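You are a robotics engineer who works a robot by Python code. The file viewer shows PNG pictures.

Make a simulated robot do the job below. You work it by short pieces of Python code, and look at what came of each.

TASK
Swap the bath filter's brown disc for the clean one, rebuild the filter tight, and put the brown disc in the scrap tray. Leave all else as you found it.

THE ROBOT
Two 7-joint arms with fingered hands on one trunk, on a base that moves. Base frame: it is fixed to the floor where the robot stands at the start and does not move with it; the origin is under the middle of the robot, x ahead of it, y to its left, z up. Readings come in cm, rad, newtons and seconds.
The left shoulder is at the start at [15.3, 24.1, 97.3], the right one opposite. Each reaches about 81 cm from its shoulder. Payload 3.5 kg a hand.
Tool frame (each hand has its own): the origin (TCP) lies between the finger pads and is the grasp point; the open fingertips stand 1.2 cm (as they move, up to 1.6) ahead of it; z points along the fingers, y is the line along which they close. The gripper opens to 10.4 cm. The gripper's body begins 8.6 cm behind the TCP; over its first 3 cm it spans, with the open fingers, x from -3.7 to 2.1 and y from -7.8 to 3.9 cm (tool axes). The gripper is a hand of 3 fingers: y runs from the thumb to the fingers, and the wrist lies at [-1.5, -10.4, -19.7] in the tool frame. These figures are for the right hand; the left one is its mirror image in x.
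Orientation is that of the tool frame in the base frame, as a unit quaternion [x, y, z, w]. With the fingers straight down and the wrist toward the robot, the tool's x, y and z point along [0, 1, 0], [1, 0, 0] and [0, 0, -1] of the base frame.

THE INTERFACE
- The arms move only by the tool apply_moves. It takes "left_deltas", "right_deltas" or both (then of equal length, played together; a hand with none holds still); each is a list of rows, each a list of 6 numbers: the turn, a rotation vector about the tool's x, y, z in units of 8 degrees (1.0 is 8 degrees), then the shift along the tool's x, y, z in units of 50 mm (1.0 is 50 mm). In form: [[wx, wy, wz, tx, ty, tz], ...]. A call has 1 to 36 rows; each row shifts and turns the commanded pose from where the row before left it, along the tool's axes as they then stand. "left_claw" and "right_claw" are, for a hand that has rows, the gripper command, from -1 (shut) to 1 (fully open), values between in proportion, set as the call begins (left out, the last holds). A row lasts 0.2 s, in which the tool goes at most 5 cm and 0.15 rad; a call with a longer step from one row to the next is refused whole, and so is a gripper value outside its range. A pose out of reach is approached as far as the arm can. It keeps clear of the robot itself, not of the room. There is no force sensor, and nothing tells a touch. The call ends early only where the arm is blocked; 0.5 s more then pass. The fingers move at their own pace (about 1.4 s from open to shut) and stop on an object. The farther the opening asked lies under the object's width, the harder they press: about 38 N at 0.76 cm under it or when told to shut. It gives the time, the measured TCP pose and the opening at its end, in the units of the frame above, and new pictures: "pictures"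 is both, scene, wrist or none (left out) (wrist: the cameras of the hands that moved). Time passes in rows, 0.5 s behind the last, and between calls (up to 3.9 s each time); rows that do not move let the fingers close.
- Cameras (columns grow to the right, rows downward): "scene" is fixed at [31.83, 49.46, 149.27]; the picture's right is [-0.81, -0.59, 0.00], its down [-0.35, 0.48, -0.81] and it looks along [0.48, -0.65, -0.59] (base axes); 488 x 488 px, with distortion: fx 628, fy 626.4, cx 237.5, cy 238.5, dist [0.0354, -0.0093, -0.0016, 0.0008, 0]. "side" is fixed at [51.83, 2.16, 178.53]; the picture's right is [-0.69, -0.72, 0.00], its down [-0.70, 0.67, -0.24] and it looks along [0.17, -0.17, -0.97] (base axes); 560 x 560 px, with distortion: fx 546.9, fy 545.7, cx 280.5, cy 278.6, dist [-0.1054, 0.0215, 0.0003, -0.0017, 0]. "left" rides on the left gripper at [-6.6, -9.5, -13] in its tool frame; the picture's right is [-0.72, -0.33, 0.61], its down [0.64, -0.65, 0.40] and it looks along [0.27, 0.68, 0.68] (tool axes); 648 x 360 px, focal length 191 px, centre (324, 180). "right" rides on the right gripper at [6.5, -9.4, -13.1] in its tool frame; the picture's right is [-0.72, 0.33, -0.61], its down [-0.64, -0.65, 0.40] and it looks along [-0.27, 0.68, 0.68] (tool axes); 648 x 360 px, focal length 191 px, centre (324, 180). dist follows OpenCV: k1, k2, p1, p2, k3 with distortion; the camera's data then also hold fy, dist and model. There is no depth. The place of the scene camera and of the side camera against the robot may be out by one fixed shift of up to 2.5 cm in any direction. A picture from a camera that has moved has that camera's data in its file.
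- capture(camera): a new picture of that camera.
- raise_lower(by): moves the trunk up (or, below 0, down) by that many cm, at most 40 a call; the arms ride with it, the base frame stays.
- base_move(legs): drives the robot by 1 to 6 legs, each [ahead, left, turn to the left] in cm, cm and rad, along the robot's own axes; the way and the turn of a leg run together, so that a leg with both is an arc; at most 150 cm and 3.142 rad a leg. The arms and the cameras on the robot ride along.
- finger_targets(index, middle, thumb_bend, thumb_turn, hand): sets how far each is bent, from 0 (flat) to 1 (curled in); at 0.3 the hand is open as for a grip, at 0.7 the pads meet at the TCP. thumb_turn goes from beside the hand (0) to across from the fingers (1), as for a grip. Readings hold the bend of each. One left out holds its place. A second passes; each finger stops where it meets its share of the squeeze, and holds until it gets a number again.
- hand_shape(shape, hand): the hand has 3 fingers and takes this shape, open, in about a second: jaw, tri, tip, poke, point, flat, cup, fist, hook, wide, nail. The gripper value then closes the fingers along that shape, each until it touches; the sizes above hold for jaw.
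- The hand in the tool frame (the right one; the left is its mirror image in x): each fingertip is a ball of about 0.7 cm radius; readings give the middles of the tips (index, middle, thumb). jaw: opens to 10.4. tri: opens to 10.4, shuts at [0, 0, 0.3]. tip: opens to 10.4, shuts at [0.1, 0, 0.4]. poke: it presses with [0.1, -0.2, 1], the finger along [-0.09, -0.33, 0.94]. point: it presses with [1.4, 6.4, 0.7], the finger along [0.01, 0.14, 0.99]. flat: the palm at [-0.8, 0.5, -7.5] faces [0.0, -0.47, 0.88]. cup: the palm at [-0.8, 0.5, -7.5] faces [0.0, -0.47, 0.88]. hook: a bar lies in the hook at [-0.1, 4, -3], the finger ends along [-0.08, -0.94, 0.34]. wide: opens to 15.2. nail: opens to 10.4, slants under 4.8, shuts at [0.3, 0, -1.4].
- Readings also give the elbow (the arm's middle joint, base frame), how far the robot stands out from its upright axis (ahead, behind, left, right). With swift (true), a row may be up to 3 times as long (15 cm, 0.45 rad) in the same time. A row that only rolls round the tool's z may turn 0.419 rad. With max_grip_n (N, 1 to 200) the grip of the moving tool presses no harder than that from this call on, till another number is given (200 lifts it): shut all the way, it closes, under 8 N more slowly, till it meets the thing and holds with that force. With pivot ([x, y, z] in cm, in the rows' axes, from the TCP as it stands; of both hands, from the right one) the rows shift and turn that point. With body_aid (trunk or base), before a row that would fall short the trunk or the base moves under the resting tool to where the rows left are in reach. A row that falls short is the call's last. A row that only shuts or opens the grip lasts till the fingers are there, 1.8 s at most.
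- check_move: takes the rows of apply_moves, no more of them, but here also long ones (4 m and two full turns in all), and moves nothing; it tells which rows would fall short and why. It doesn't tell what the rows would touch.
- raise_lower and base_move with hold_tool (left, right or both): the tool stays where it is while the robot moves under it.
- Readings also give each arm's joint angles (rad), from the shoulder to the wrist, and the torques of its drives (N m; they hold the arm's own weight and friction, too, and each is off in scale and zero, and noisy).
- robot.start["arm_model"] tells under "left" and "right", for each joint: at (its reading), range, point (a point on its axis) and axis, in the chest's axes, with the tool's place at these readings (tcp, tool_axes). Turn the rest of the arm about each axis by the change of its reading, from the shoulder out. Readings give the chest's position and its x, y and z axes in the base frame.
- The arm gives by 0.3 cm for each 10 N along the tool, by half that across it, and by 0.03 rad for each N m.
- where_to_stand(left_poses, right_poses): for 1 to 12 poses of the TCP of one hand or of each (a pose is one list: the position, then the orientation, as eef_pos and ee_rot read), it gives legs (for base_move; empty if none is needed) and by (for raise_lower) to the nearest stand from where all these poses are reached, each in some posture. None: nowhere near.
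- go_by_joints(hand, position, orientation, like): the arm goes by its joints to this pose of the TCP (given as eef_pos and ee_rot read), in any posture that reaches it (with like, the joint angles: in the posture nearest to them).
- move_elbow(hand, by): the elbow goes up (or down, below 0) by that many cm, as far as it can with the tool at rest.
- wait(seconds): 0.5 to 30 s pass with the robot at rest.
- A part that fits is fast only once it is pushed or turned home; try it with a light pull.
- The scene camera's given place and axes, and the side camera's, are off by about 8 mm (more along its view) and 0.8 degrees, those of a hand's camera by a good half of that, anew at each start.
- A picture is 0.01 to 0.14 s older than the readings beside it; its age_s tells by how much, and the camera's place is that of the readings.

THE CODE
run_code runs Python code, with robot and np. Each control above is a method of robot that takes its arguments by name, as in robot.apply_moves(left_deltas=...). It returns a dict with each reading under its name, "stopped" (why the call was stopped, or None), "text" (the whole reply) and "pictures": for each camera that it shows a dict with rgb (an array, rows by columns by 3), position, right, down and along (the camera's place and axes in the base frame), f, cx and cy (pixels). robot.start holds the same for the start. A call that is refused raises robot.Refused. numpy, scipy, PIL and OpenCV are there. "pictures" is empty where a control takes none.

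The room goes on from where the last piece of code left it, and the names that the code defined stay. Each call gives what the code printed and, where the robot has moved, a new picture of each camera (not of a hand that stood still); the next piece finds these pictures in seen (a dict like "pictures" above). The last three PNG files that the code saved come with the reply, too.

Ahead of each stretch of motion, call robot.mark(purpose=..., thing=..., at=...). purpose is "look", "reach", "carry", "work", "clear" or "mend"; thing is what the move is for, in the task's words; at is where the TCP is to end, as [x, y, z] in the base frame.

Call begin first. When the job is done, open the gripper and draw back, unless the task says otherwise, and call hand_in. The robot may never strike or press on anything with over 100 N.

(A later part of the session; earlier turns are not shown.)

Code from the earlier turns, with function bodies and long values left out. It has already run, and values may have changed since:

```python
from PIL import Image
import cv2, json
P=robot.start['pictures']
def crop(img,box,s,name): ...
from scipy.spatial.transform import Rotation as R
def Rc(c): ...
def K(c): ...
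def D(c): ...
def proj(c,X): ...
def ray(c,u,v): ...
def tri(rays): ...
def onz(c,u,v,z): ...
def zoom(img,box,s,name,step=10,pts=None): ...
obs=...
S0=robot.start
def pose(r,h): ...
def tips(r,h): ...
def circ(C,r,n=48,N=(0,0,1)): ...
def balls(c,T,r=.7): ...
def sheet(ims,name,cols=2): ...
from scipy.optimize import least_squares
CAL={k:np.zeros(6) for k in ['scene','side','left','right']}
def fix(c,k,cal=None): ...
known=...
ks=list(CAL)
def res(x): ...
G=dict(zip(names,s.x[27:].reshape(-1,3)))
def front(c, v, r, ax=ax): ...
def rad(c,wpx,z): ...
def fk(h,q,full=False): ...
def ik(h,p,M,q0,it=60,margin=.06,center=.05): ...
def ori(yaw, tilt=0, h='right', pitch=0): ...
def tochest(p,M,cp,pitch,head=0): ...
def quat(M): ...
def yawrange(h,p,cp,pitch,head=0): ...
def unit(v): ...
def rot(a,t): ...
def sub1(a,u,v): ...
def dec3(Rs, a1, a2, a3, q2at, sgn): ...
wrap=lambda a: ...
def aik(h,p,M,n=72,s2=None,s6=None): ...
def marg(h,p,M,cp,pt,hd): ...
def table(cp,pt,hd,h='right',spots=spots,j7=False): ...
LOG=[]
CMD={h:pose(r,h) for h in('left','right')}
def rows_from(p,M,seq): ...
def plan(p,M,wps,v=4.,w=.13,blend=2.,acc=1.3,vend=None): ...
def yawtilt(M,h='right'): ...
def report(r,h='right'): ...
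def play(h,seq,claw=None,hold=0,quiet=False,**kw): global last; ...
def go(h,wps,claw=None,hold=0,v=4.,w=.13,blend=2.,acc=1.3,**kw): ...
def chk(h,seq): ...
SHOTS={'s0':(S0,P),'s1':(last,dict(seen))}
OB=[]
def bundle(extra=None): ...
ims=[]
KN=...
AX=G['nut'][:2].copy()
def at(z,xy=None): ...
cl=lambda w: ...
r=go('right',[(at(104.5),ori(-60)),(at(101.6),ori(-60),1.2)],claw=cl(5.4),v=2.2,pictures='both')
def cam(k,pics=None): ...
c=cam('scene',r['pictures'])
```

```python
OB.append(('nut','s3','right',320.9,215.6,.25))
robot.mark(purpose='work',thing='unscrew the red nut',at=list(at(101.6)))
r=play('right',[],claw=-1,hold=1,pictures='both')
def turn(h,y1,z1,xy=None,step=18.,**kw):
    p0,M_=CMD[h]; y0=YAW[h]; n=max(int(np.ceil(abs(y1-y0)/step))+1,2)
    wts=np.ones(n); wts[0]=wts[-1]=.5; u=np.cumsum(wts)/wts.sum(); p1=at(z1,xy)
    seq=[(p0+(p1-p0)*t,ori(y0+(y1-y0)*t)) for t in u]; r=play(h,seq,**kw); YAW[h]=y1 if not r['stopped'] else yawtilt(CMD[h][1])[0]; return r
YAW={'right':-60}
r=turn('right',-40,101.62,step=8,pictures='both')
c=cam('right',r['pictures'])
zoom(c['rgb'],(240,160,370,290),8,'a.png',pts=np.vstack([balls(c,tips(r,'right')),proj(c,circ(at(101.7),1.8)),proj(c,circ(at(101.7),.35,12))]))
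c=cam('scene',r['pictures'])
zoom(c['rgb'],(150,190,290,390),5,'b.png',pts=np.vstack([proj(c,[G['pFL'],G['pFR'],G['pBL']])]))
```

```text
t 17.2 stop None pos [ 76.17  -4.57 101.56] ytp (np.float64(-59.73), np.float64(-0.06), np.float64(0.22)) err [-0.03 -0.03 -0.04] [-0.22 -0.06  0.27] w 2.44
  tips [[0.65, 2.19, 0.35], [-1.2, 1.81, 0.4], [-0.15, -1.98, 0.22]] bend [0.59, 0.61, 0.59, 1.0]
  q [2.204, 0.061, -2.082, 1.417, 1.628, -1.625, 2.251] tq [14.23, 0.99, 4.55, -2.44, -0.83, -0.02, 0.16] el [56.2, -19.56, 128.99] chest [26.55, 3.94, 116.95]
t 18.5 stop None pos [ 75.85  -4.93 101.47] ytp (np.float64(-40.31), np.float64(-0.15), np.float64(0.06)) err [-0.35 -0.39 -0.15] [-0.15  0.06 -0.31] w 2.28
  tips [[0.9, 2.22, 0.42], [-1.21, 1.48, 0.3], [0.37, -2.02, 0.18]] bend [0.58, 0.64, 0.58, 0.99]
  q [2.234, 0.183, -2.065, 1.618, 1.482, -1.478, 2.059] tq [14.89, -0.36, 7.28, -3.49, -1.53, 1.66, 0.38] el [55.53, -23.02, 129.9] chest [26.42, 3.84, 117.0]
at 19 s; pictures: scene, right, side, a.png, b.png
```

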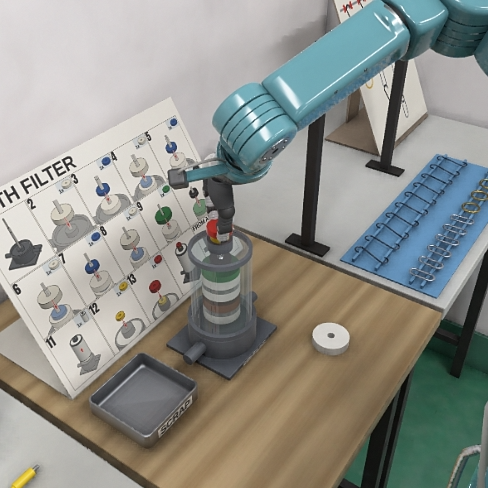

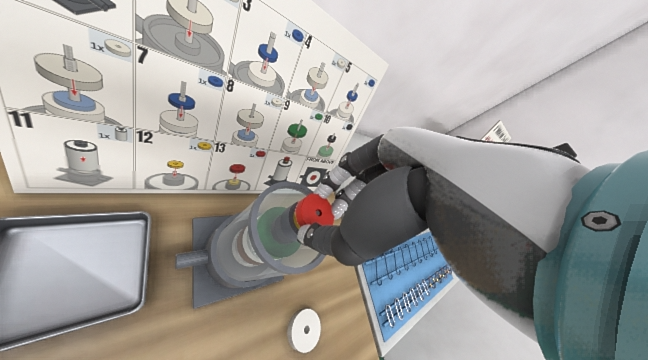

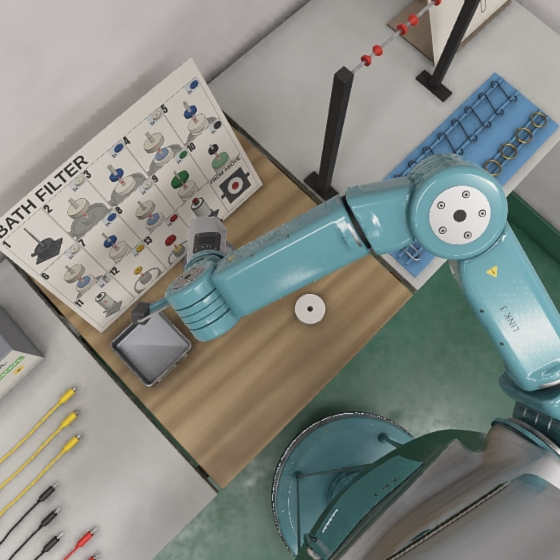

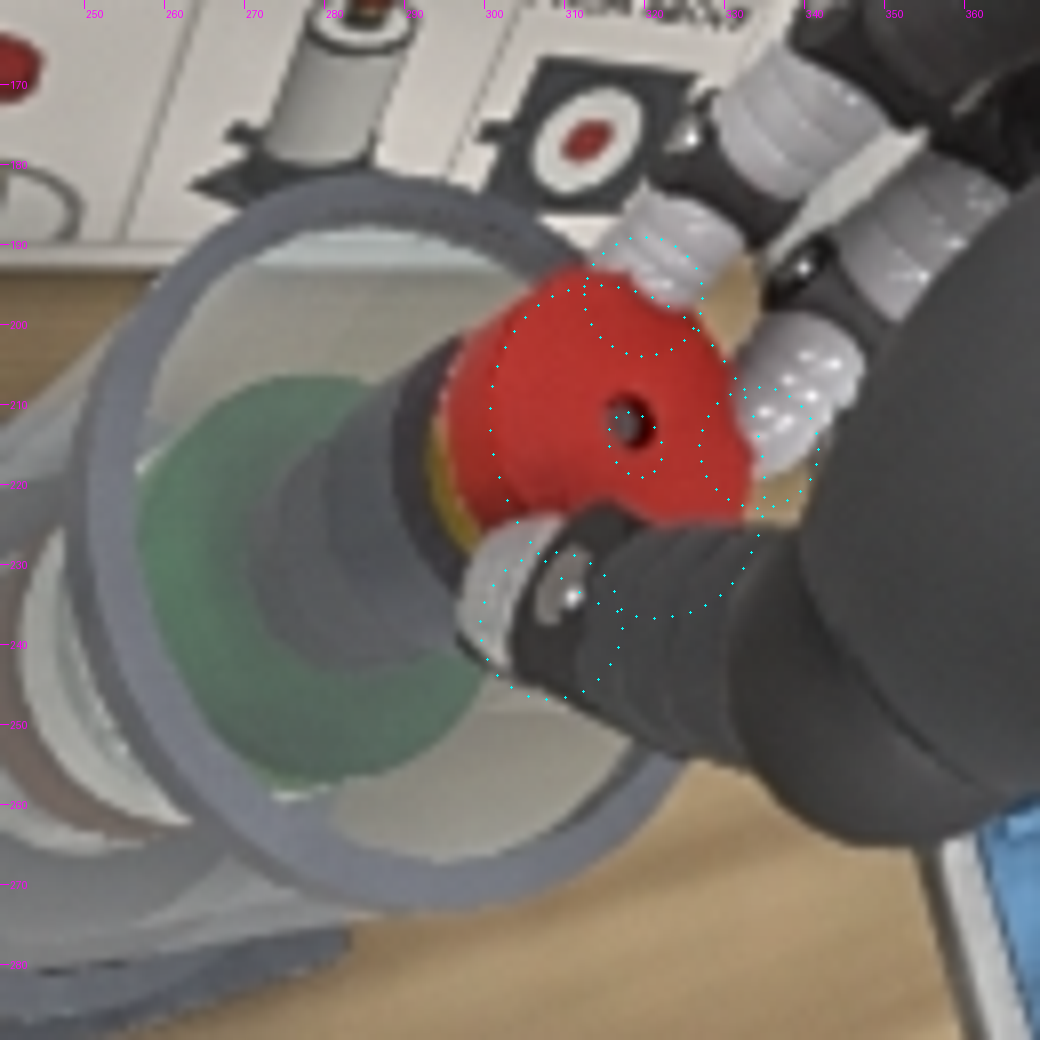

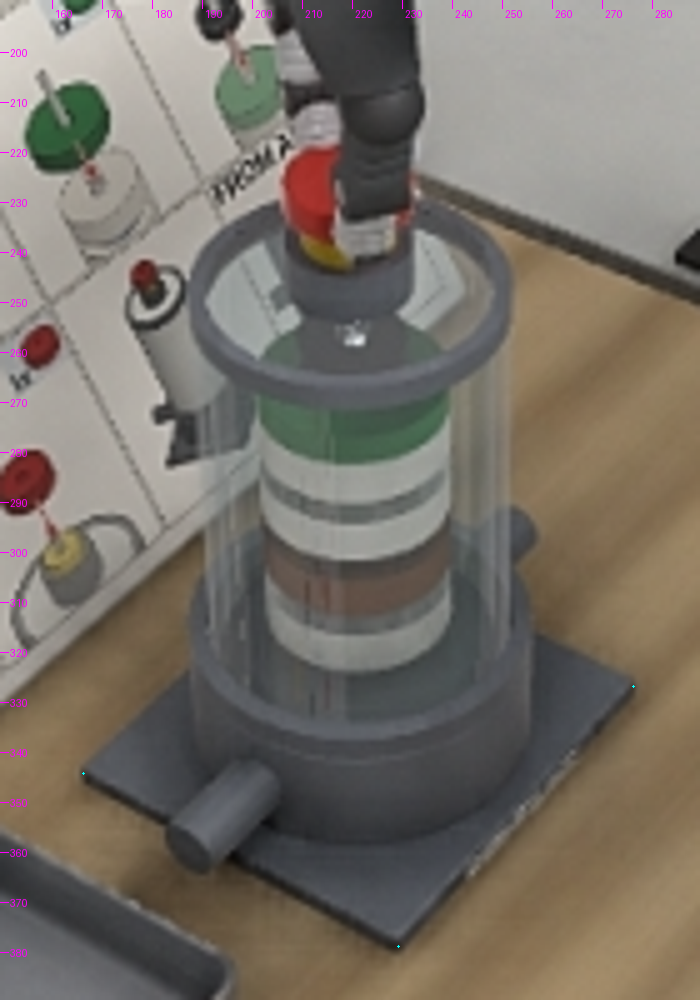

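```python
def jac(r,h='right'):
    p,M,pts,axs=fk(h,r[h+'_joint angles'],True)
    return np.vstack([M.T@np.cross(axs,(p-pts)/100).T,M.T@axs.T]),M,axs  # tool-frame Jacobian
def wristm(r,h='right'):
    J,M,axs=jac(r,h); return np.linalg.solve(J[3:,4:].T,np.array(r[h+'_joint torques'])[4:])
for h,c_,r_ in LOG[1:]:
    print(wristm(r_).round(2), r_['right_joint torques'])
print(wristm(SHOTS['s2'][0]).round(2),wristm(S0).round(2))
def rect(c,C0,half=2.6,n=420,N=None):
    g=np.linspace(half,-half,n); X,Y=np.meshgrid(g,g,indexing='ij'); pts=np.c_[C0[0]+X.ravel(),C0[1]+Y.ravel(),np.full(n*n,C0[2])]
    uv=proj(c,pts).astype(np.float32).reshape(n,n,2); return Image.fromarray(cv2.remap(c['rgb'],uv[...,0],uv[...,1],cv2.INTER_CUBIC))
ims=[rect(cam('right',r_['pictures']),at(101.7)) for h,c_,r_ in LOG[1:]]+[rect(cam('scene',r_['pictures']),at(101.7)) for h,c_,r_ in LOG[1:]]
sheet(ims,'a.png',3)
```

```text
[-0.57  0.09  0.  ] [13.02, 1.04, 3.61, -2.16, -0.49, -0.3, 0.06]
[-0.65  0.5  -0.17] [14.23, 0.99, 4.55, -2.44, -0.83, -0.02, 0.16]
[-0.61  1.99 -1.02] [14.89, -0.36, 7.28, -3.49, -1.53, 1.66, 0.38]
[-0.61 -0.03  0.07] [-0.6   0.11  0.  ]
at 19 s; pictures: a.png
```

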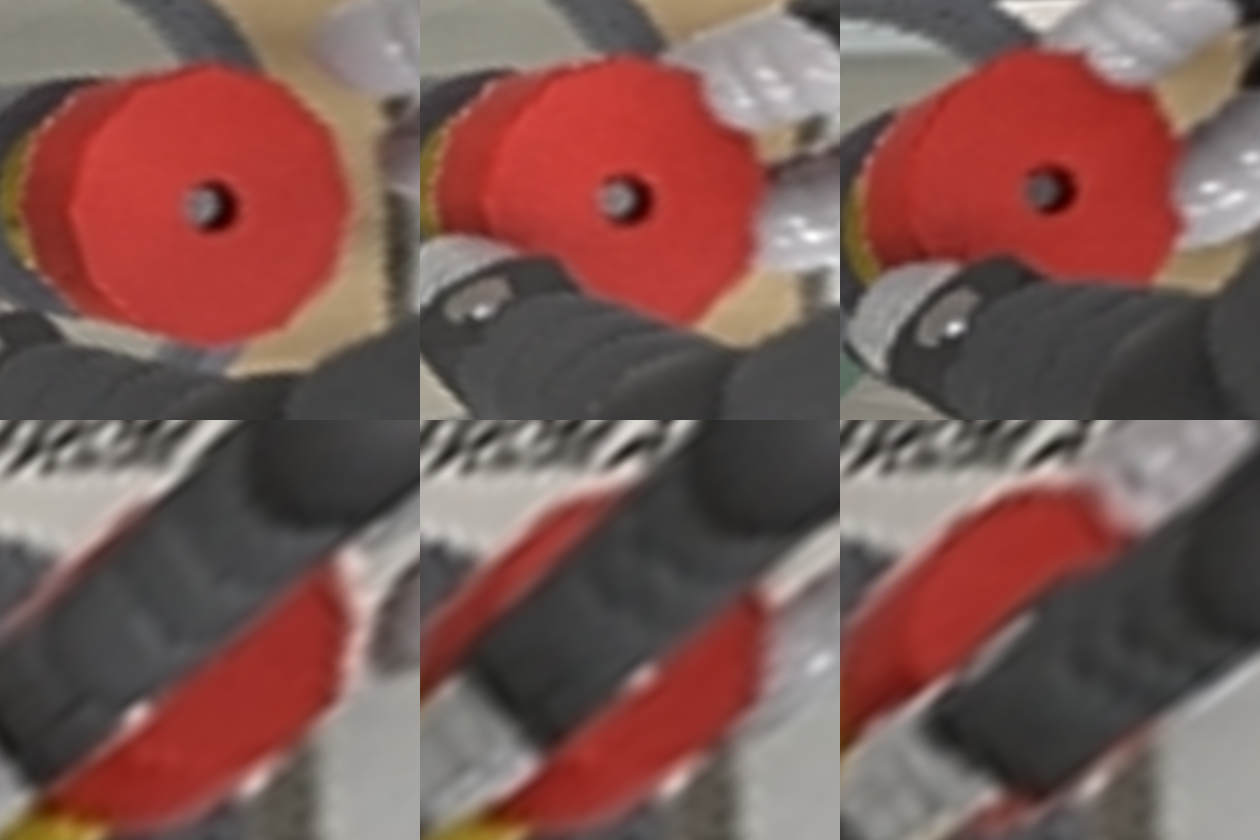

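```python
r=turn('right',120,101.75,step=14,pictures='both'); print(wristm(r).round(2))
def views(r,zc=101.7,rr=1.8,name='a.png',extra=None):
    pics=r['pictures']; ims=[]
    for k,hw,s in [('right',55,7),('scene',38,10)]:
        c=cam(k,pics); u,v=proj(c,at(zc))[0]; pts=[proj(c,circ(at(zc),rr,36)),proj(c,at(zc))]
        if extra is not None: pts.append(proj(c,extra))
        ims.append(zoom(c['rgb'],(int(u-hw),int(v-hw),int(u+hw),int(v+hw)),s,None,pts=np.vstack(pts)))
    sheet(ims,name)
views(r)
```

```text
t 21.6 stop None pos [ 76.85  -4.56 101.69] ytp (np.float64(119.8), np.float64(-0.86), np.float64(0.13)) err [ 0.65 -0.02 -0.06] [ 0.54 -0.69 -0.2 ] w 2.25
  tips [[0.81, 2.05, 0.34], [-1.11, 1.69, 0.22], [0.1, -2.03, 0.15]] bend [0.6, 0.63, 0.58, 1.0]
  q [1.799, 0.29, -1.545, 0.869, 2.238, -1.585, -1.48] tq [14.02, -2.11, 4.77, 2.83, 1.94, -2.34, 0.56] el [58.04, -25.71, 119.32] chest [26.53, 3.98, 117.24]
[-1.73  2.34 -1.06]
at 22 s; pictures: scene, right, side, a.png
```

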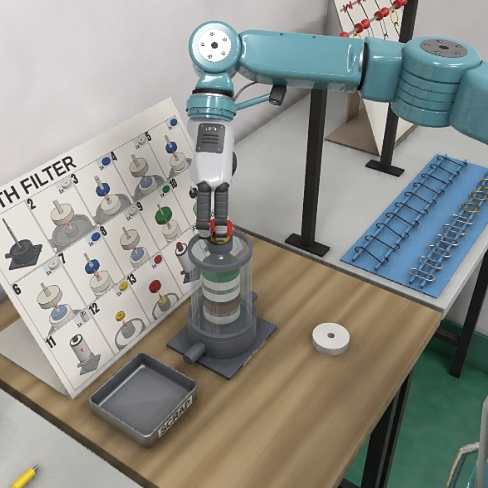

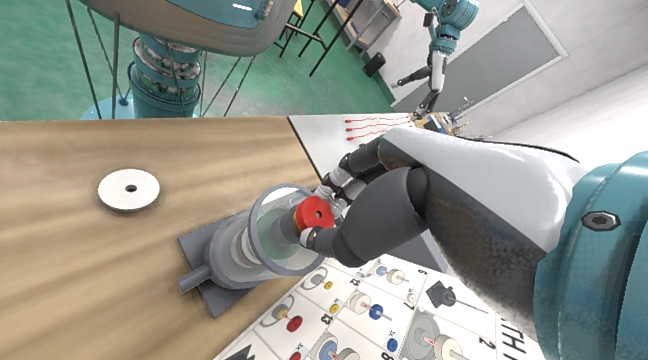

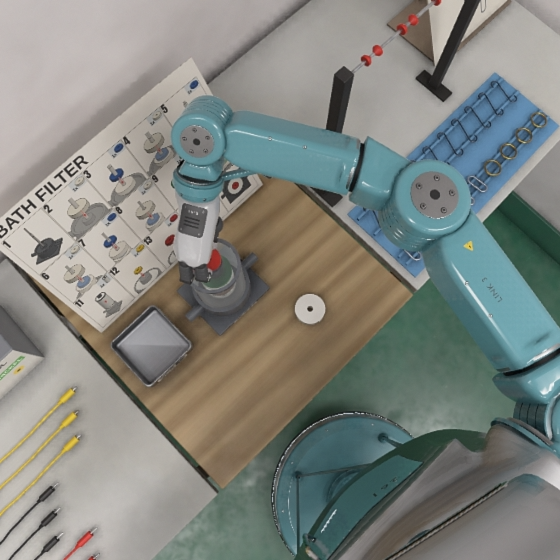

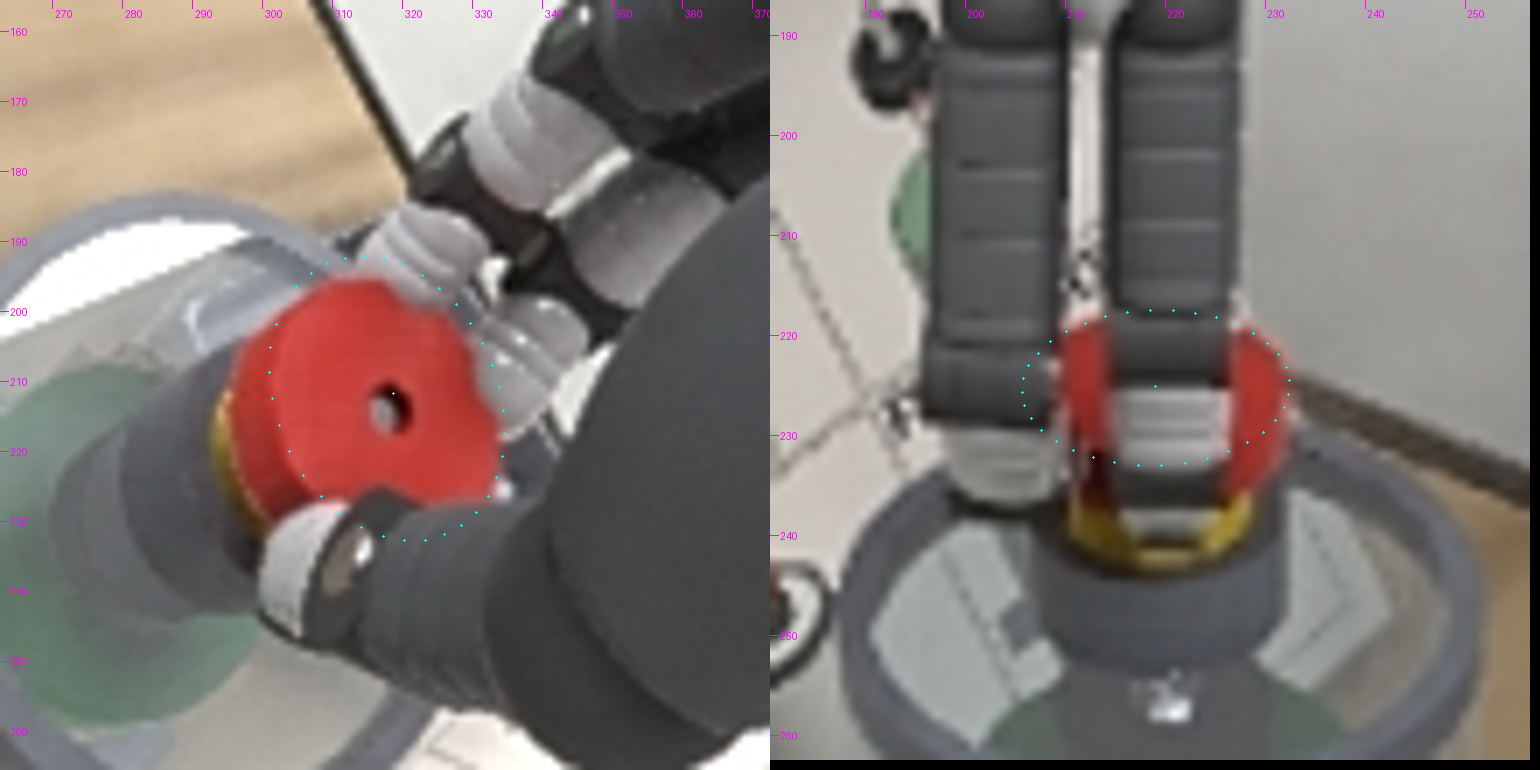

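```python
r1=play('right',[],claw=cl(5.2),hold=1,pictures='both'); SHOTS['s4']=(r1,dict(r1['pictures']))
r=turn('right',-60,101.7,step=21,pictures='both'); SHOTS['s5']=(r,dict(r['pictures']))
views(r1,name='a.png'); views(r,name='b.png'); views(SHOTS['s3'][0],name='c.png')
```

```text
t 23.2 stop None pos [ 76.19  -4.57 101.87] ytp (np.float64(120.02), np.float64(-0.12), np.float64(0.44)) err [-0.01 -0.03  0.12] [0.44 0.12 0.02] w 5.24
  tips [[0.73, 3.28, 0.4], [-1.11, 3.3, 0.41], [0.02, -3.53, 0.3]] bend [0.5, 0.5, 0.5, 1.0]
  q [1.798, 0.29, -1.543, 0.871, 2.244, -1.595, -1.473] tq [15.73, -0.44, 4.72, 0.4, 0.53, -0.05, 0.07] el [58.18, -25.63, 119.34] chest [26.44, 4.02, 117.21]
t 25.8 stop None pos [ 76.16  -4.63 101.77] ytp (np.float64(-59.98), np.float64(0.03), np.float64(-0.11)) err [-0.04 -0.09  0.07] [0.11 0.03 0.02] w 5.22
  tips [[0.73, 3.28, 0.4], [-1.11, 3.3, 0.41], [-0.03, -3.43, 0.33]] bend [0.5, 0.5, 0.5, 1.0]
  q [2.164, 0.086, -2.018, 1.417, 1.574, -1.679, 2.255] tq [13.22, 0.62, 3.95, -1.35, -0.58, -0.24, 0.11] el [56.46, -20.0, 128.19] chest [26.58, 3.92, 116.9]
at 26 s; pictures: scene, right, side, a.png, b.png, c.png
```

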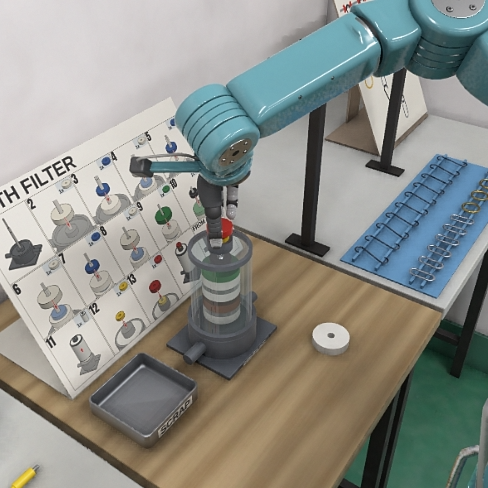

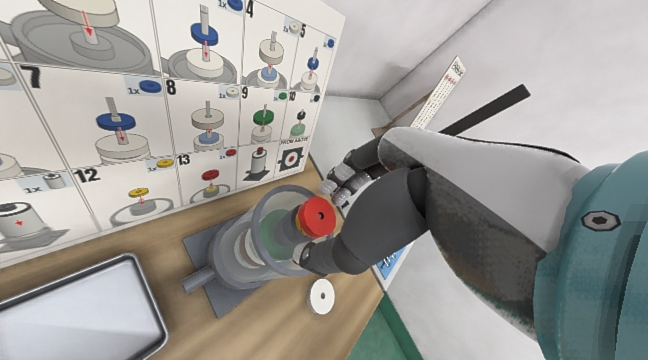

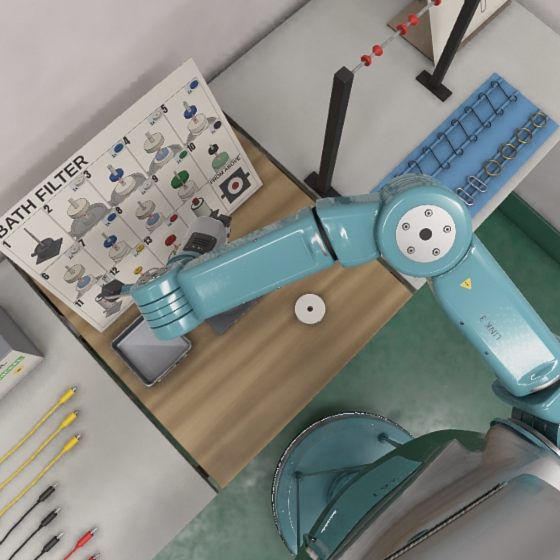

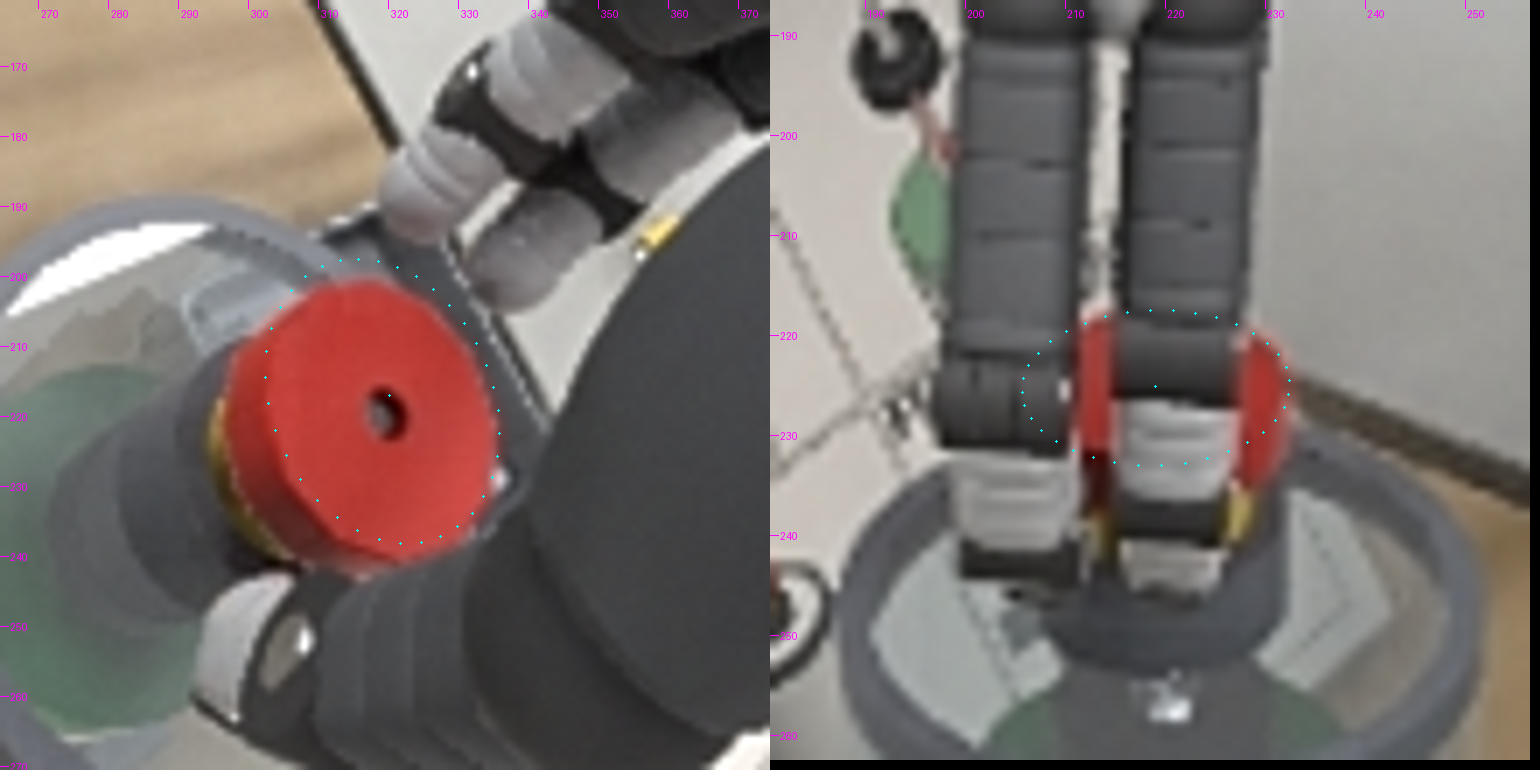

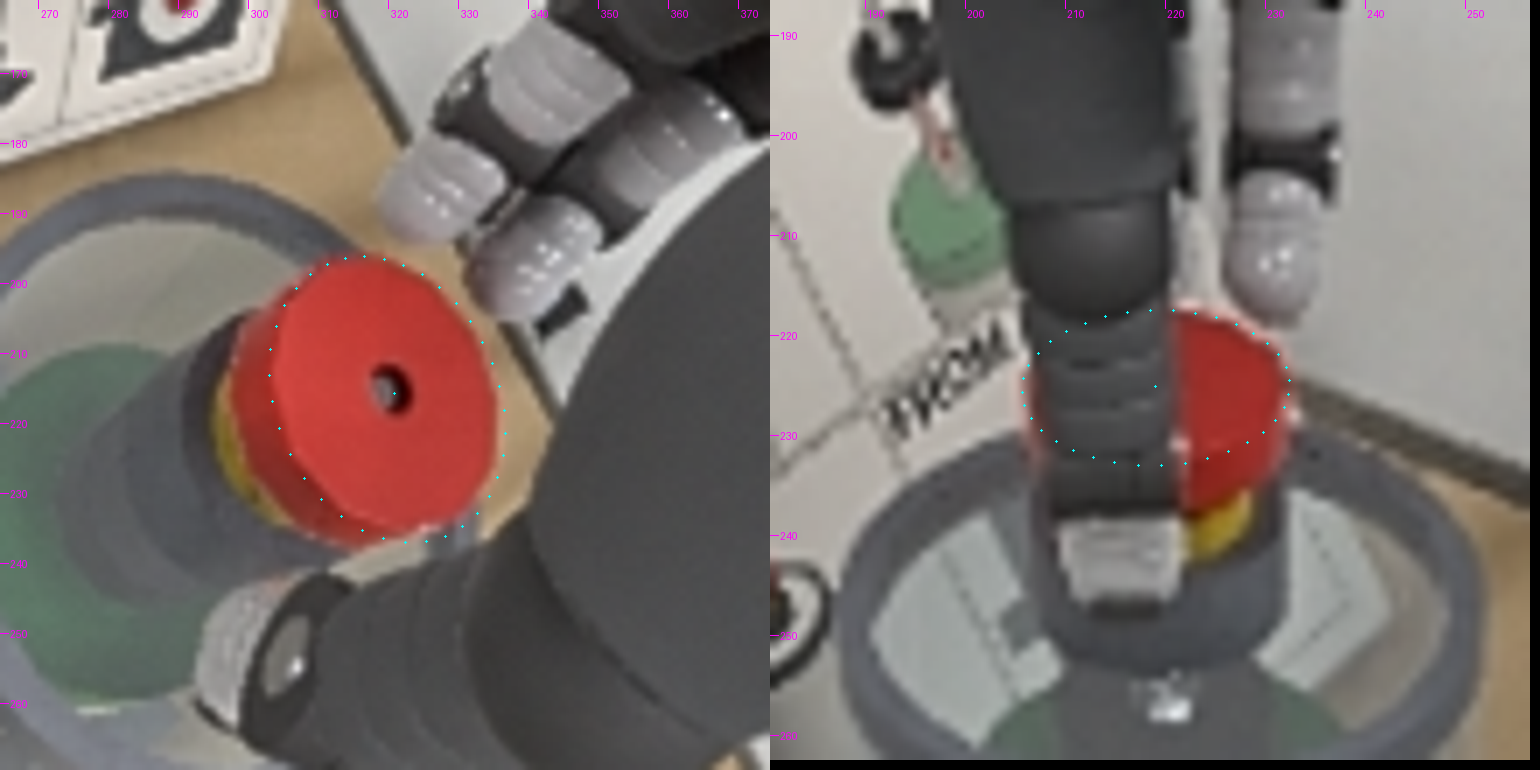

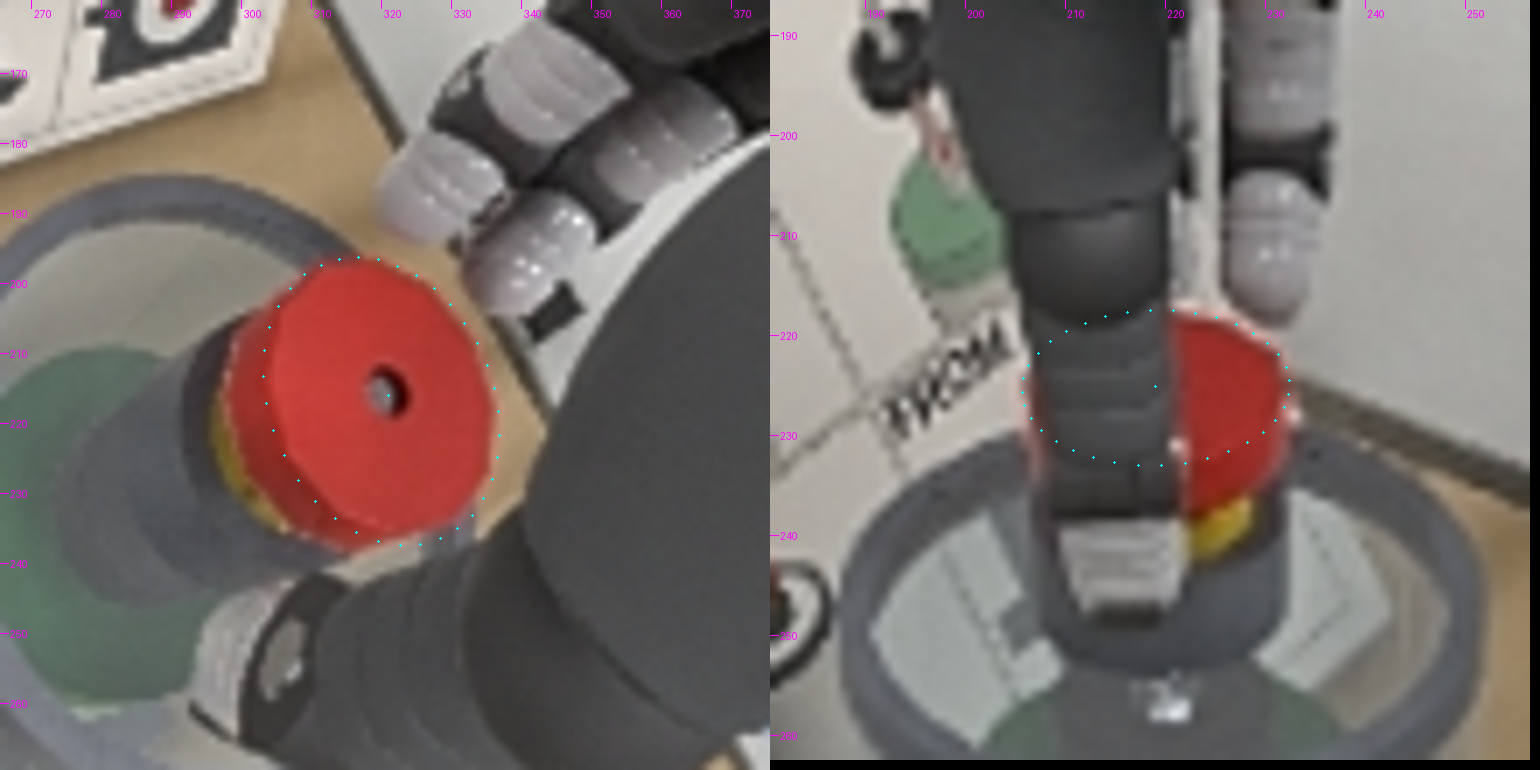

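```python
def redness(img):
    f=img.astype(float); return np.clip((f[...,0]-f[...,1])/(f.sum(-1)+1),0,None)
def edge_profile(img,cols,v0,v1):
    f=img.astype(float)[v0:v1,cols].mean(1); return f
for n in('s0','s3','s5'):
    img=SHOTS[n][1]['scene']['rgb'].astype(float)
    g=img[214:224,222:227,1].mean(1); hi=g[:2].mean(); lo=g[-2:].mean(); print(n,'top edge',round(213.5+((g-lo)/(hi-lo)).sum(),2), img[232:246,223:226,1].mean(1).round(0))
zoom(SHOTS['s4'][1]['right']['rgb'],(90,160,345,330),5.5,'a.png')
zoom(SHOTS['s5'][1]['right']['rgb'],(170,160,345,330),7,'b.png')
```

```text
s0 top edge 218.26 [ 64.  45.  47.  48.  50.  58.  76. 112. 131. 130. 110.  80.  84.  94.]
s3 top edge 219.12 [ 50.  38.  38.  40.  42.  46.  63.  91. 107. 107.  89.  66.  70.  76.]
s5 top edge 218.48 [ 44.  35.  36.  37.  41.  45.  61.  98. 109. 108.  90.  68.  74.  78.]
at 26 s; pictures: a.png, b.png
```

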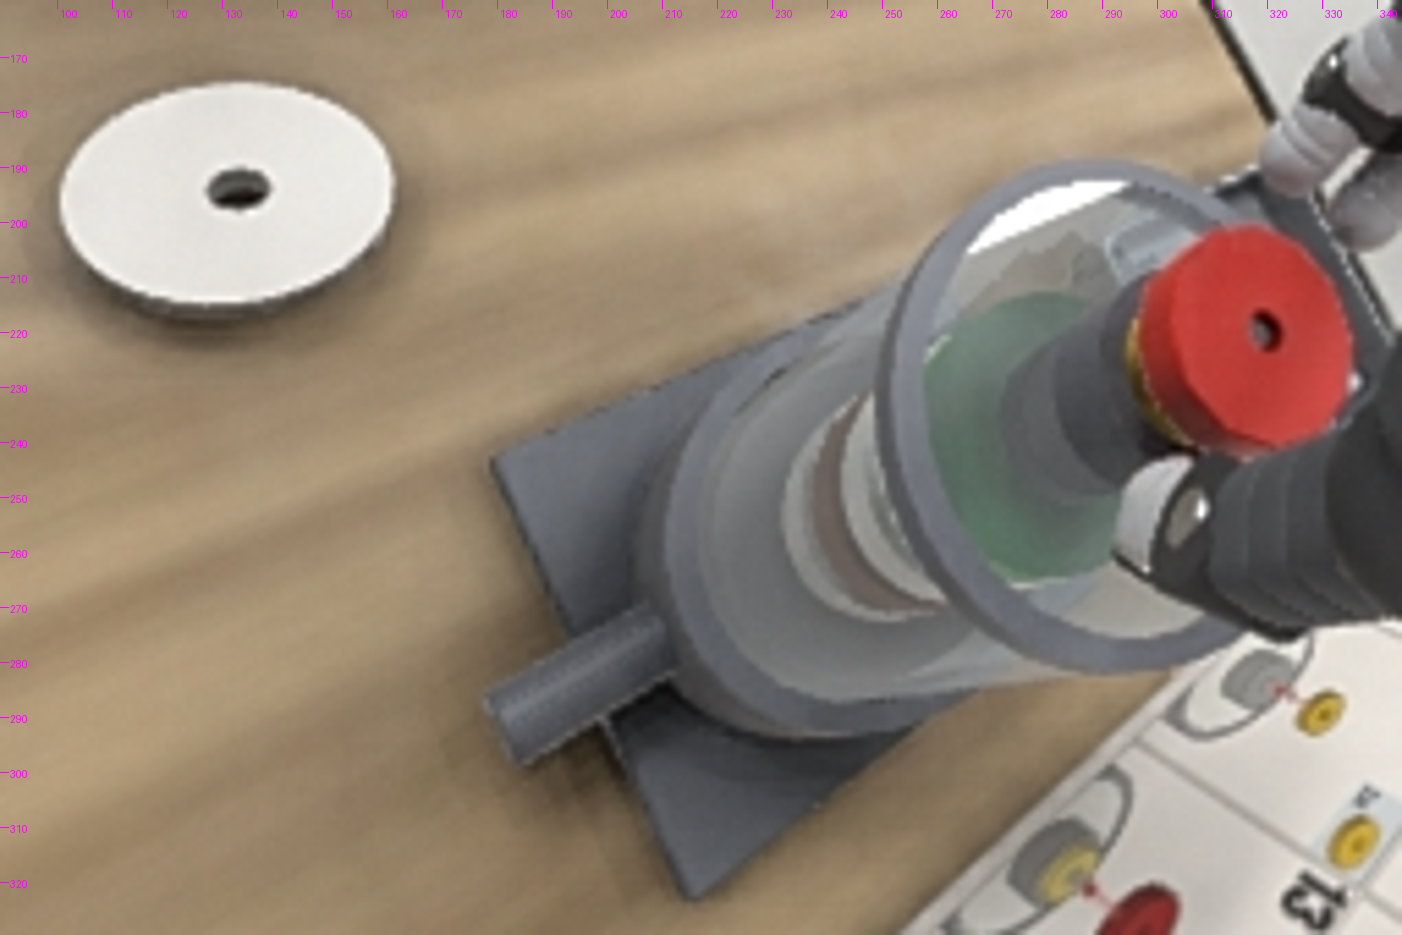

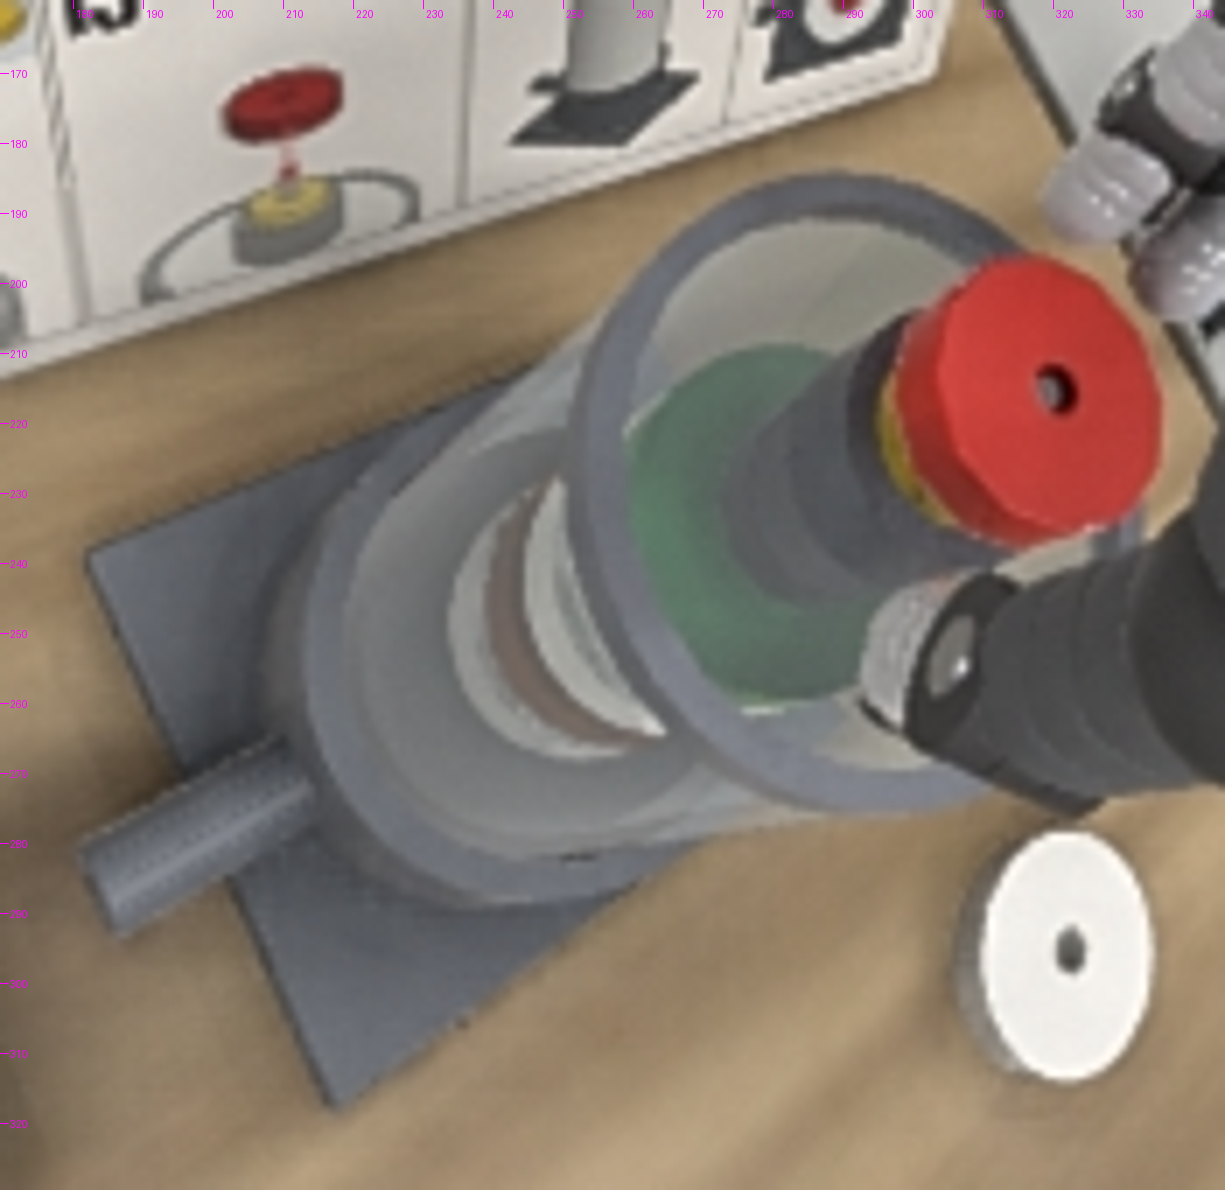

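```python
for n,uv in dict(nut2=(319.7,219.7),disc=(133.0,193.9),pFR=(178.6,243.1),pBR=(215.3,323.3)).items(): OB.append((n,'s4','right',*uv,.25 if n in('nut2','disc') else .5))
for n,uv in dict(nut2=(320.4,215.1),disc=(322.5,295.1),pBL=(181.6,238.5),pFL=(217.4,318.1),bLR=(303.2,170.5)).items(): OB.append((n,'s5','right',*uv,.25 if n in('nut2','disc') else .5))
G['nut2']=G['nut']+[0,0,.1]; G['pBR']=G['pFR']+G['pBL']-G['pFL']
ex=lambda g: list((g['nut2']-g['nut']-[0,0,.08])/[.01,.01,.04])+list((g['pBR']-(g['pFR']+g['pBL']-g['pFL']))/.03)
bundle(ex)
```

```text
scene [-0.45 -0.2   0.27] [-1.15 -1.85 -0.03] +- [0.14 0.17 0.19]
side [-0.25 -0.08  0.04] [-1.02 -0.56 -1.63] +- [0.34 0.34 0.25]
left [ 0.27 -0.24  0.19] [-0.46 -0.23  0.14] +- [0.1 0.1 0.2]
right [ 0.29 -0.17  0.38] [0.04 0.2  0.64] +- [0.06 0.05 0.08]
cost 25.6 n 99 odo [-0.11  0.09  0.01]
bLL [85.79 17.26 80.6 ] [0.1  0.08 0.15]
bLR [ 86.61 -24.45  80.61] [0.1  0.11 0.16]
bTR [101.38 -23.95 106.6 ] [0.16 0.14 0.14]
disc [ 62.41 -13.67  81.52] [0.06 0.06 0.12]
nut [ 76.3   -4.65 101.59] [0.03 0.03 0.07]
nut2 [ 76.3   -4.65 101.66] [0.03 0.03 0.07]
pBL [82.06  1.86 80.61] [0.06 0.05 0.13]
pBR [ 82.36 -10.9   80.6 ] [0.07 0.06 0.14]
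pFL [70.24  1.62 80.58] [0.05 0.05 0.13]
pFR [ 70.55 -11.15  80.57] [0.06 0.05 0.13]
at 26 s; pictures: none, as the robot has not moved
```

```python
AX=G['nut'][:2].copy()
OFF=np.array([-.15,0,0])   # nut's axis in the tool frame
def turn(h,y1,z1,xy=None,step=18.,off=None,**kw):
    off=OFF if off is None else np.array(off)
    p0,M_=CMD[h]; y0=YAW[h]; n=max(int(np.ceil(abs(y1-y0)/step))+1,2)
    c0=p0+M_@off; wts=np.ones(n); wts[0]=wts[-1]=.5; u=np.cumsum(wts)/wts.sum(); c1=at(z1,xy); seq=[]
    for t in u:
        M=ori(y0+(y1-y0)*t); seq.append((c0+(c1-c0)*t-M@off,M))
    r=play(h,seq,**kw); YAW[h]=y1 if not r['stopped'] else yawtilt(CMD[h][1])[0]; return r
M=ori(-60)
r=play('right',[(at(101.6)-M@OFF,M)],claw=-1,hold=4,max_grip_n=14,pictures='both'); print(wristm(r).round(2))
r=turn('right',120,101.9,step=17,pictures='both'); print(wristm(r).round(2))
views(r,101.75)
```

```text
t 27.7 stop None pos [ 76.41  -4.56 101.53] ytp (np.float64(-59.98), np.float64(0.11), np.float64(0.03)) err [-0.01  0.02 -0.07] [ 0.03 -0.11  0.02] w 3.05
  tips [[0.61, 2.05, 0.41], [-1.04, 2.12, 0.38], [0.01, -2.29, 0.24]] bend [0.59, 0.6, 0.58, 1.0]
  q [2.159, 0.084, -2.019, 1.408, 1.569, -1.674, 2.25] tq [14.02, 0.77, 4.79, -1.59, -0.27, -0.34, 0.01] el [56.6, -19.81, 128.0] chest [26.6, 3.93, 116.9]
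[-0.42 -0.07  0.06]
t 30.5 stop None pos [ 76.12  -4.82 101.7 ] ytp (np.float64(120.02), np.float64(-0.1), np.float64(0.8)) err [-0.05 -0.09 -0.2 ] [0.75 0.32 0.02] w 2.69
  tips [[0.59, 1.92, 0.39], [-1.04, 2.12, 0.38], [0.01, -2.29, 0.24]] bend [0.6, 0.59, 0.59, 1.0]
  q [1.799, 0.304, -1.532, 0.89, 2.243, -1.599, -1.466] tq [18.14, -1.01, 6.63, 1.3, 1.7, -0.56, 0.21] el [58.07, -26.45, 118.87] chest [26.53, 3.87, 116.91]
[-1.64  0.71 -0.27]
at 30 s; pictures: scene, right, side, a.png
```

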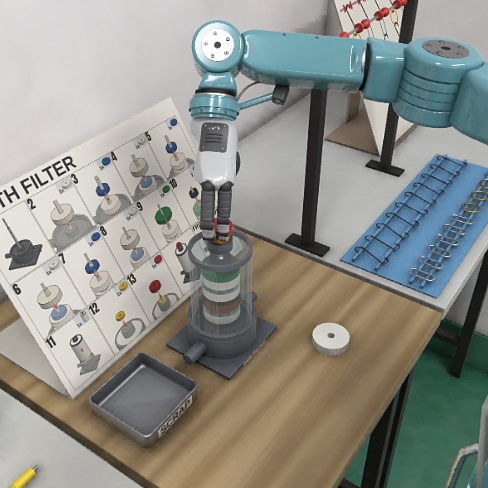

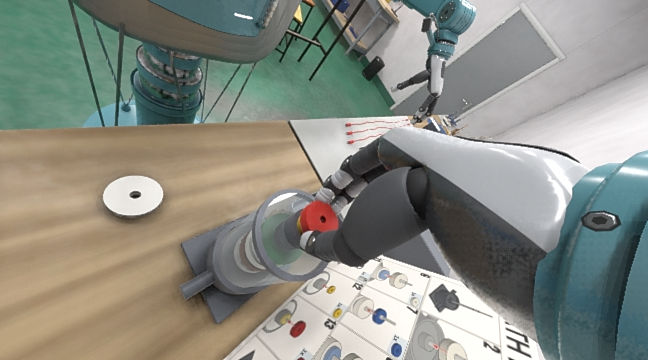

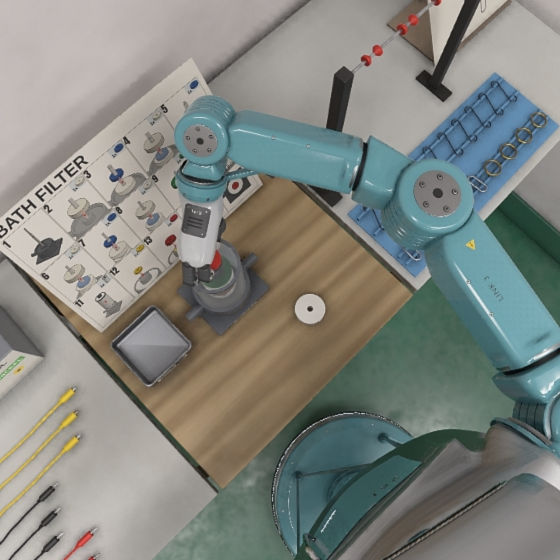

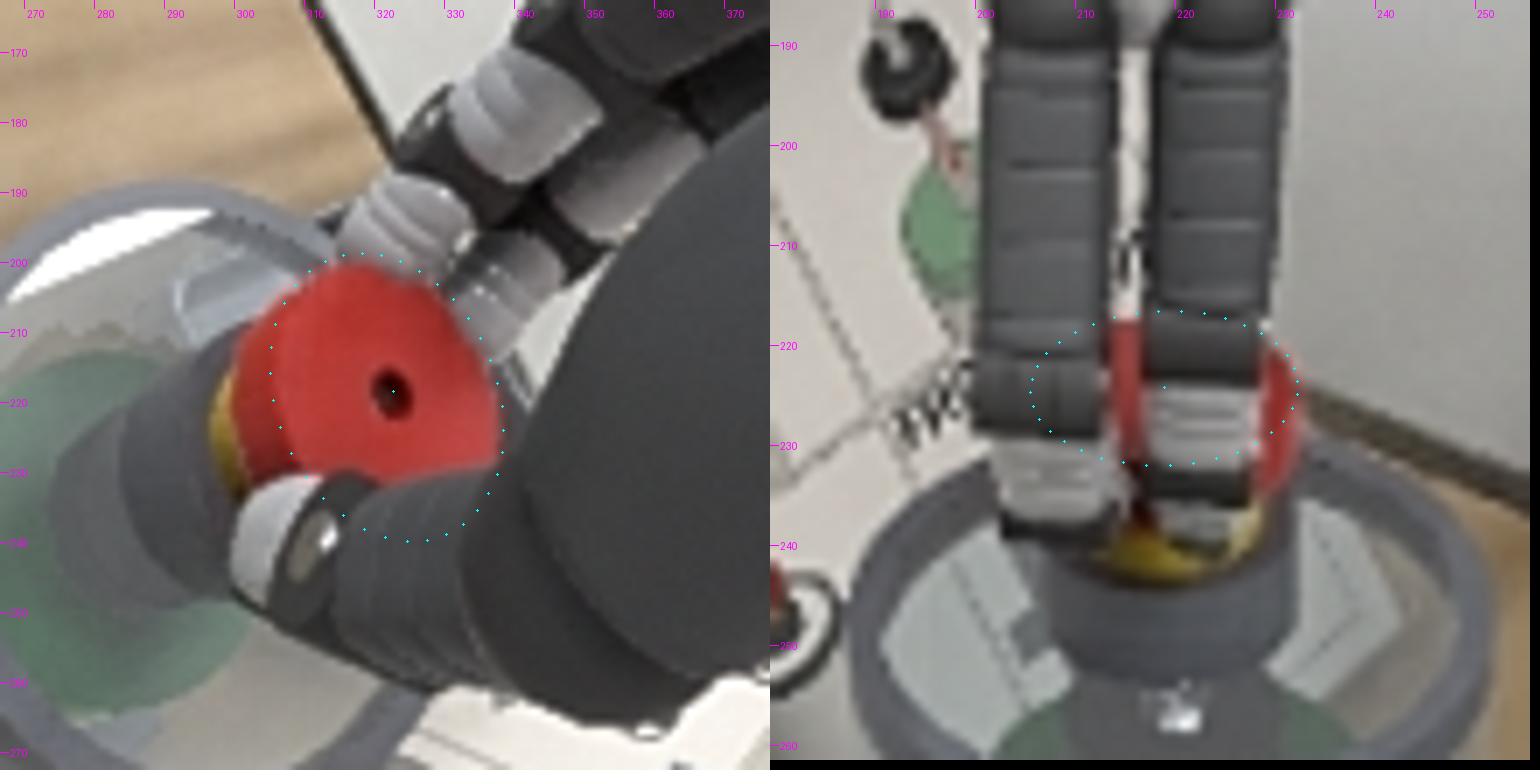

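```python
def turn(h,y1,z1,xy=None,step=18.,off=None,pre=0,**kw):
    off=OFF if off is None else np.array(off)
    p0,M_=CMD[h]; y0=YAW[h]; n=max(int(np.ceil(abs(y1-y0)/step))+1,2)
    c0=p0+M_@off; wts=np.ones(n); wts[0]=wts[-1]=.5; u=np.cumsum(wts)/wts.sum(); c1=at(z1,xy); seq=[CMD[h]]*pre
    for t in u:
        M=ori(y0+(y1-y0)*t); seq.append((c0+(c1-c0)*t-M@off,M))
    r=play(h,seq,**kw); YAW[h]=y1 if not r['stopped'] else yawtilt(CMD[h][1])[0]; return r
def topedge(img):
    g=img.astype(float)[208:226,222:227,1].mean(1); hi=g[:3].mean(); lo=g[-2:].mean(); return round(207.5+np.clip((g-lo)/(hi-lo),0,1).sum(),2)
def brief(r,tag=''):
    p,M=pose(r,'right'); print(tag,'t',r['clock'],'z',p[2],'err',(p-CMD['right'][0]).round(2),'yaw',yawtilt(M)[0],'w',r['right_width'],'m',wristm(r).round(2),'tq1',r['right_joint torques'][0],r['right_fingertips'])
print('edge',topedge(SHOTS['s3'][1]['scene']['rgb']),topedge(SHOTS['s5'][1]['scene']['rgb']))
zg=101.6; NS=2
for i in range(2):
    zg+=.07
    r=turn('right',-60,zg,step=21,pre=2,claw=cl(5.0),pictures='both',quiet=True); brief(r,'back'); print('edge',topedge(r['pictures']['scene']['rgb'])); rb=r
    r=turn('right',120,zg+.3,step=18,pre=3,claw=-1,max_grip_n=14,pictures='both',quiet=True); NS+=1; brief(r,'turn %d'%NS)
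    if r['stopped'] or wristm(r)[0]>-1.0: break
views(rb,101.8,name='a.png'); views(r,101.9,name='b.png')
```

```text
edge 218.29 217.75
back t 34.5 z 101.62 err [ 0.07  0.04 -0.05] yaw -60.09 w 4.95 m [-0.59 -0.03  0.09] tq1 13.25 [[0.62, 3.18, 0.4], [-1.16, 3.18, 0.43], [0.01, -3.32, 0.3]]
edge 217.28
turn 3 t 38.7 z 101.78 err [-0.04 -0.   -0.19] yaw 119.8 w 2.8 m [-1.54  0.52 -0.18] tq1 17.49 [[0.53, 1.99, 0.42], [-1.27, 1.94, 0.39], [0.01, -2.38, 0.32]]
back t 42.8 z 101.66 err [-0.12 -0.   -0.08] yaw -59.98 w 4.81 m [-0.61  0.18 -0.06] tq1 13.78 [[0.6, 3.06, 0.38], [-1.14, 3.18, 0.47], [0.04, -3.31, 0.3]]
edge 216.95
turn 4 t 46.6 z 101.93 err [-0.02 -0.21 -0.11] yaw 119.55 w 2.74 m [-1.59  0.69 -0.3 ] tq1 17.98 [[0.47, 2.05, 0.4], [-1.07, 2.04, 0.42], [0.0, -2.34, 0.35]]
at 47 s; pictures: scene, side, a.png, b.png
```

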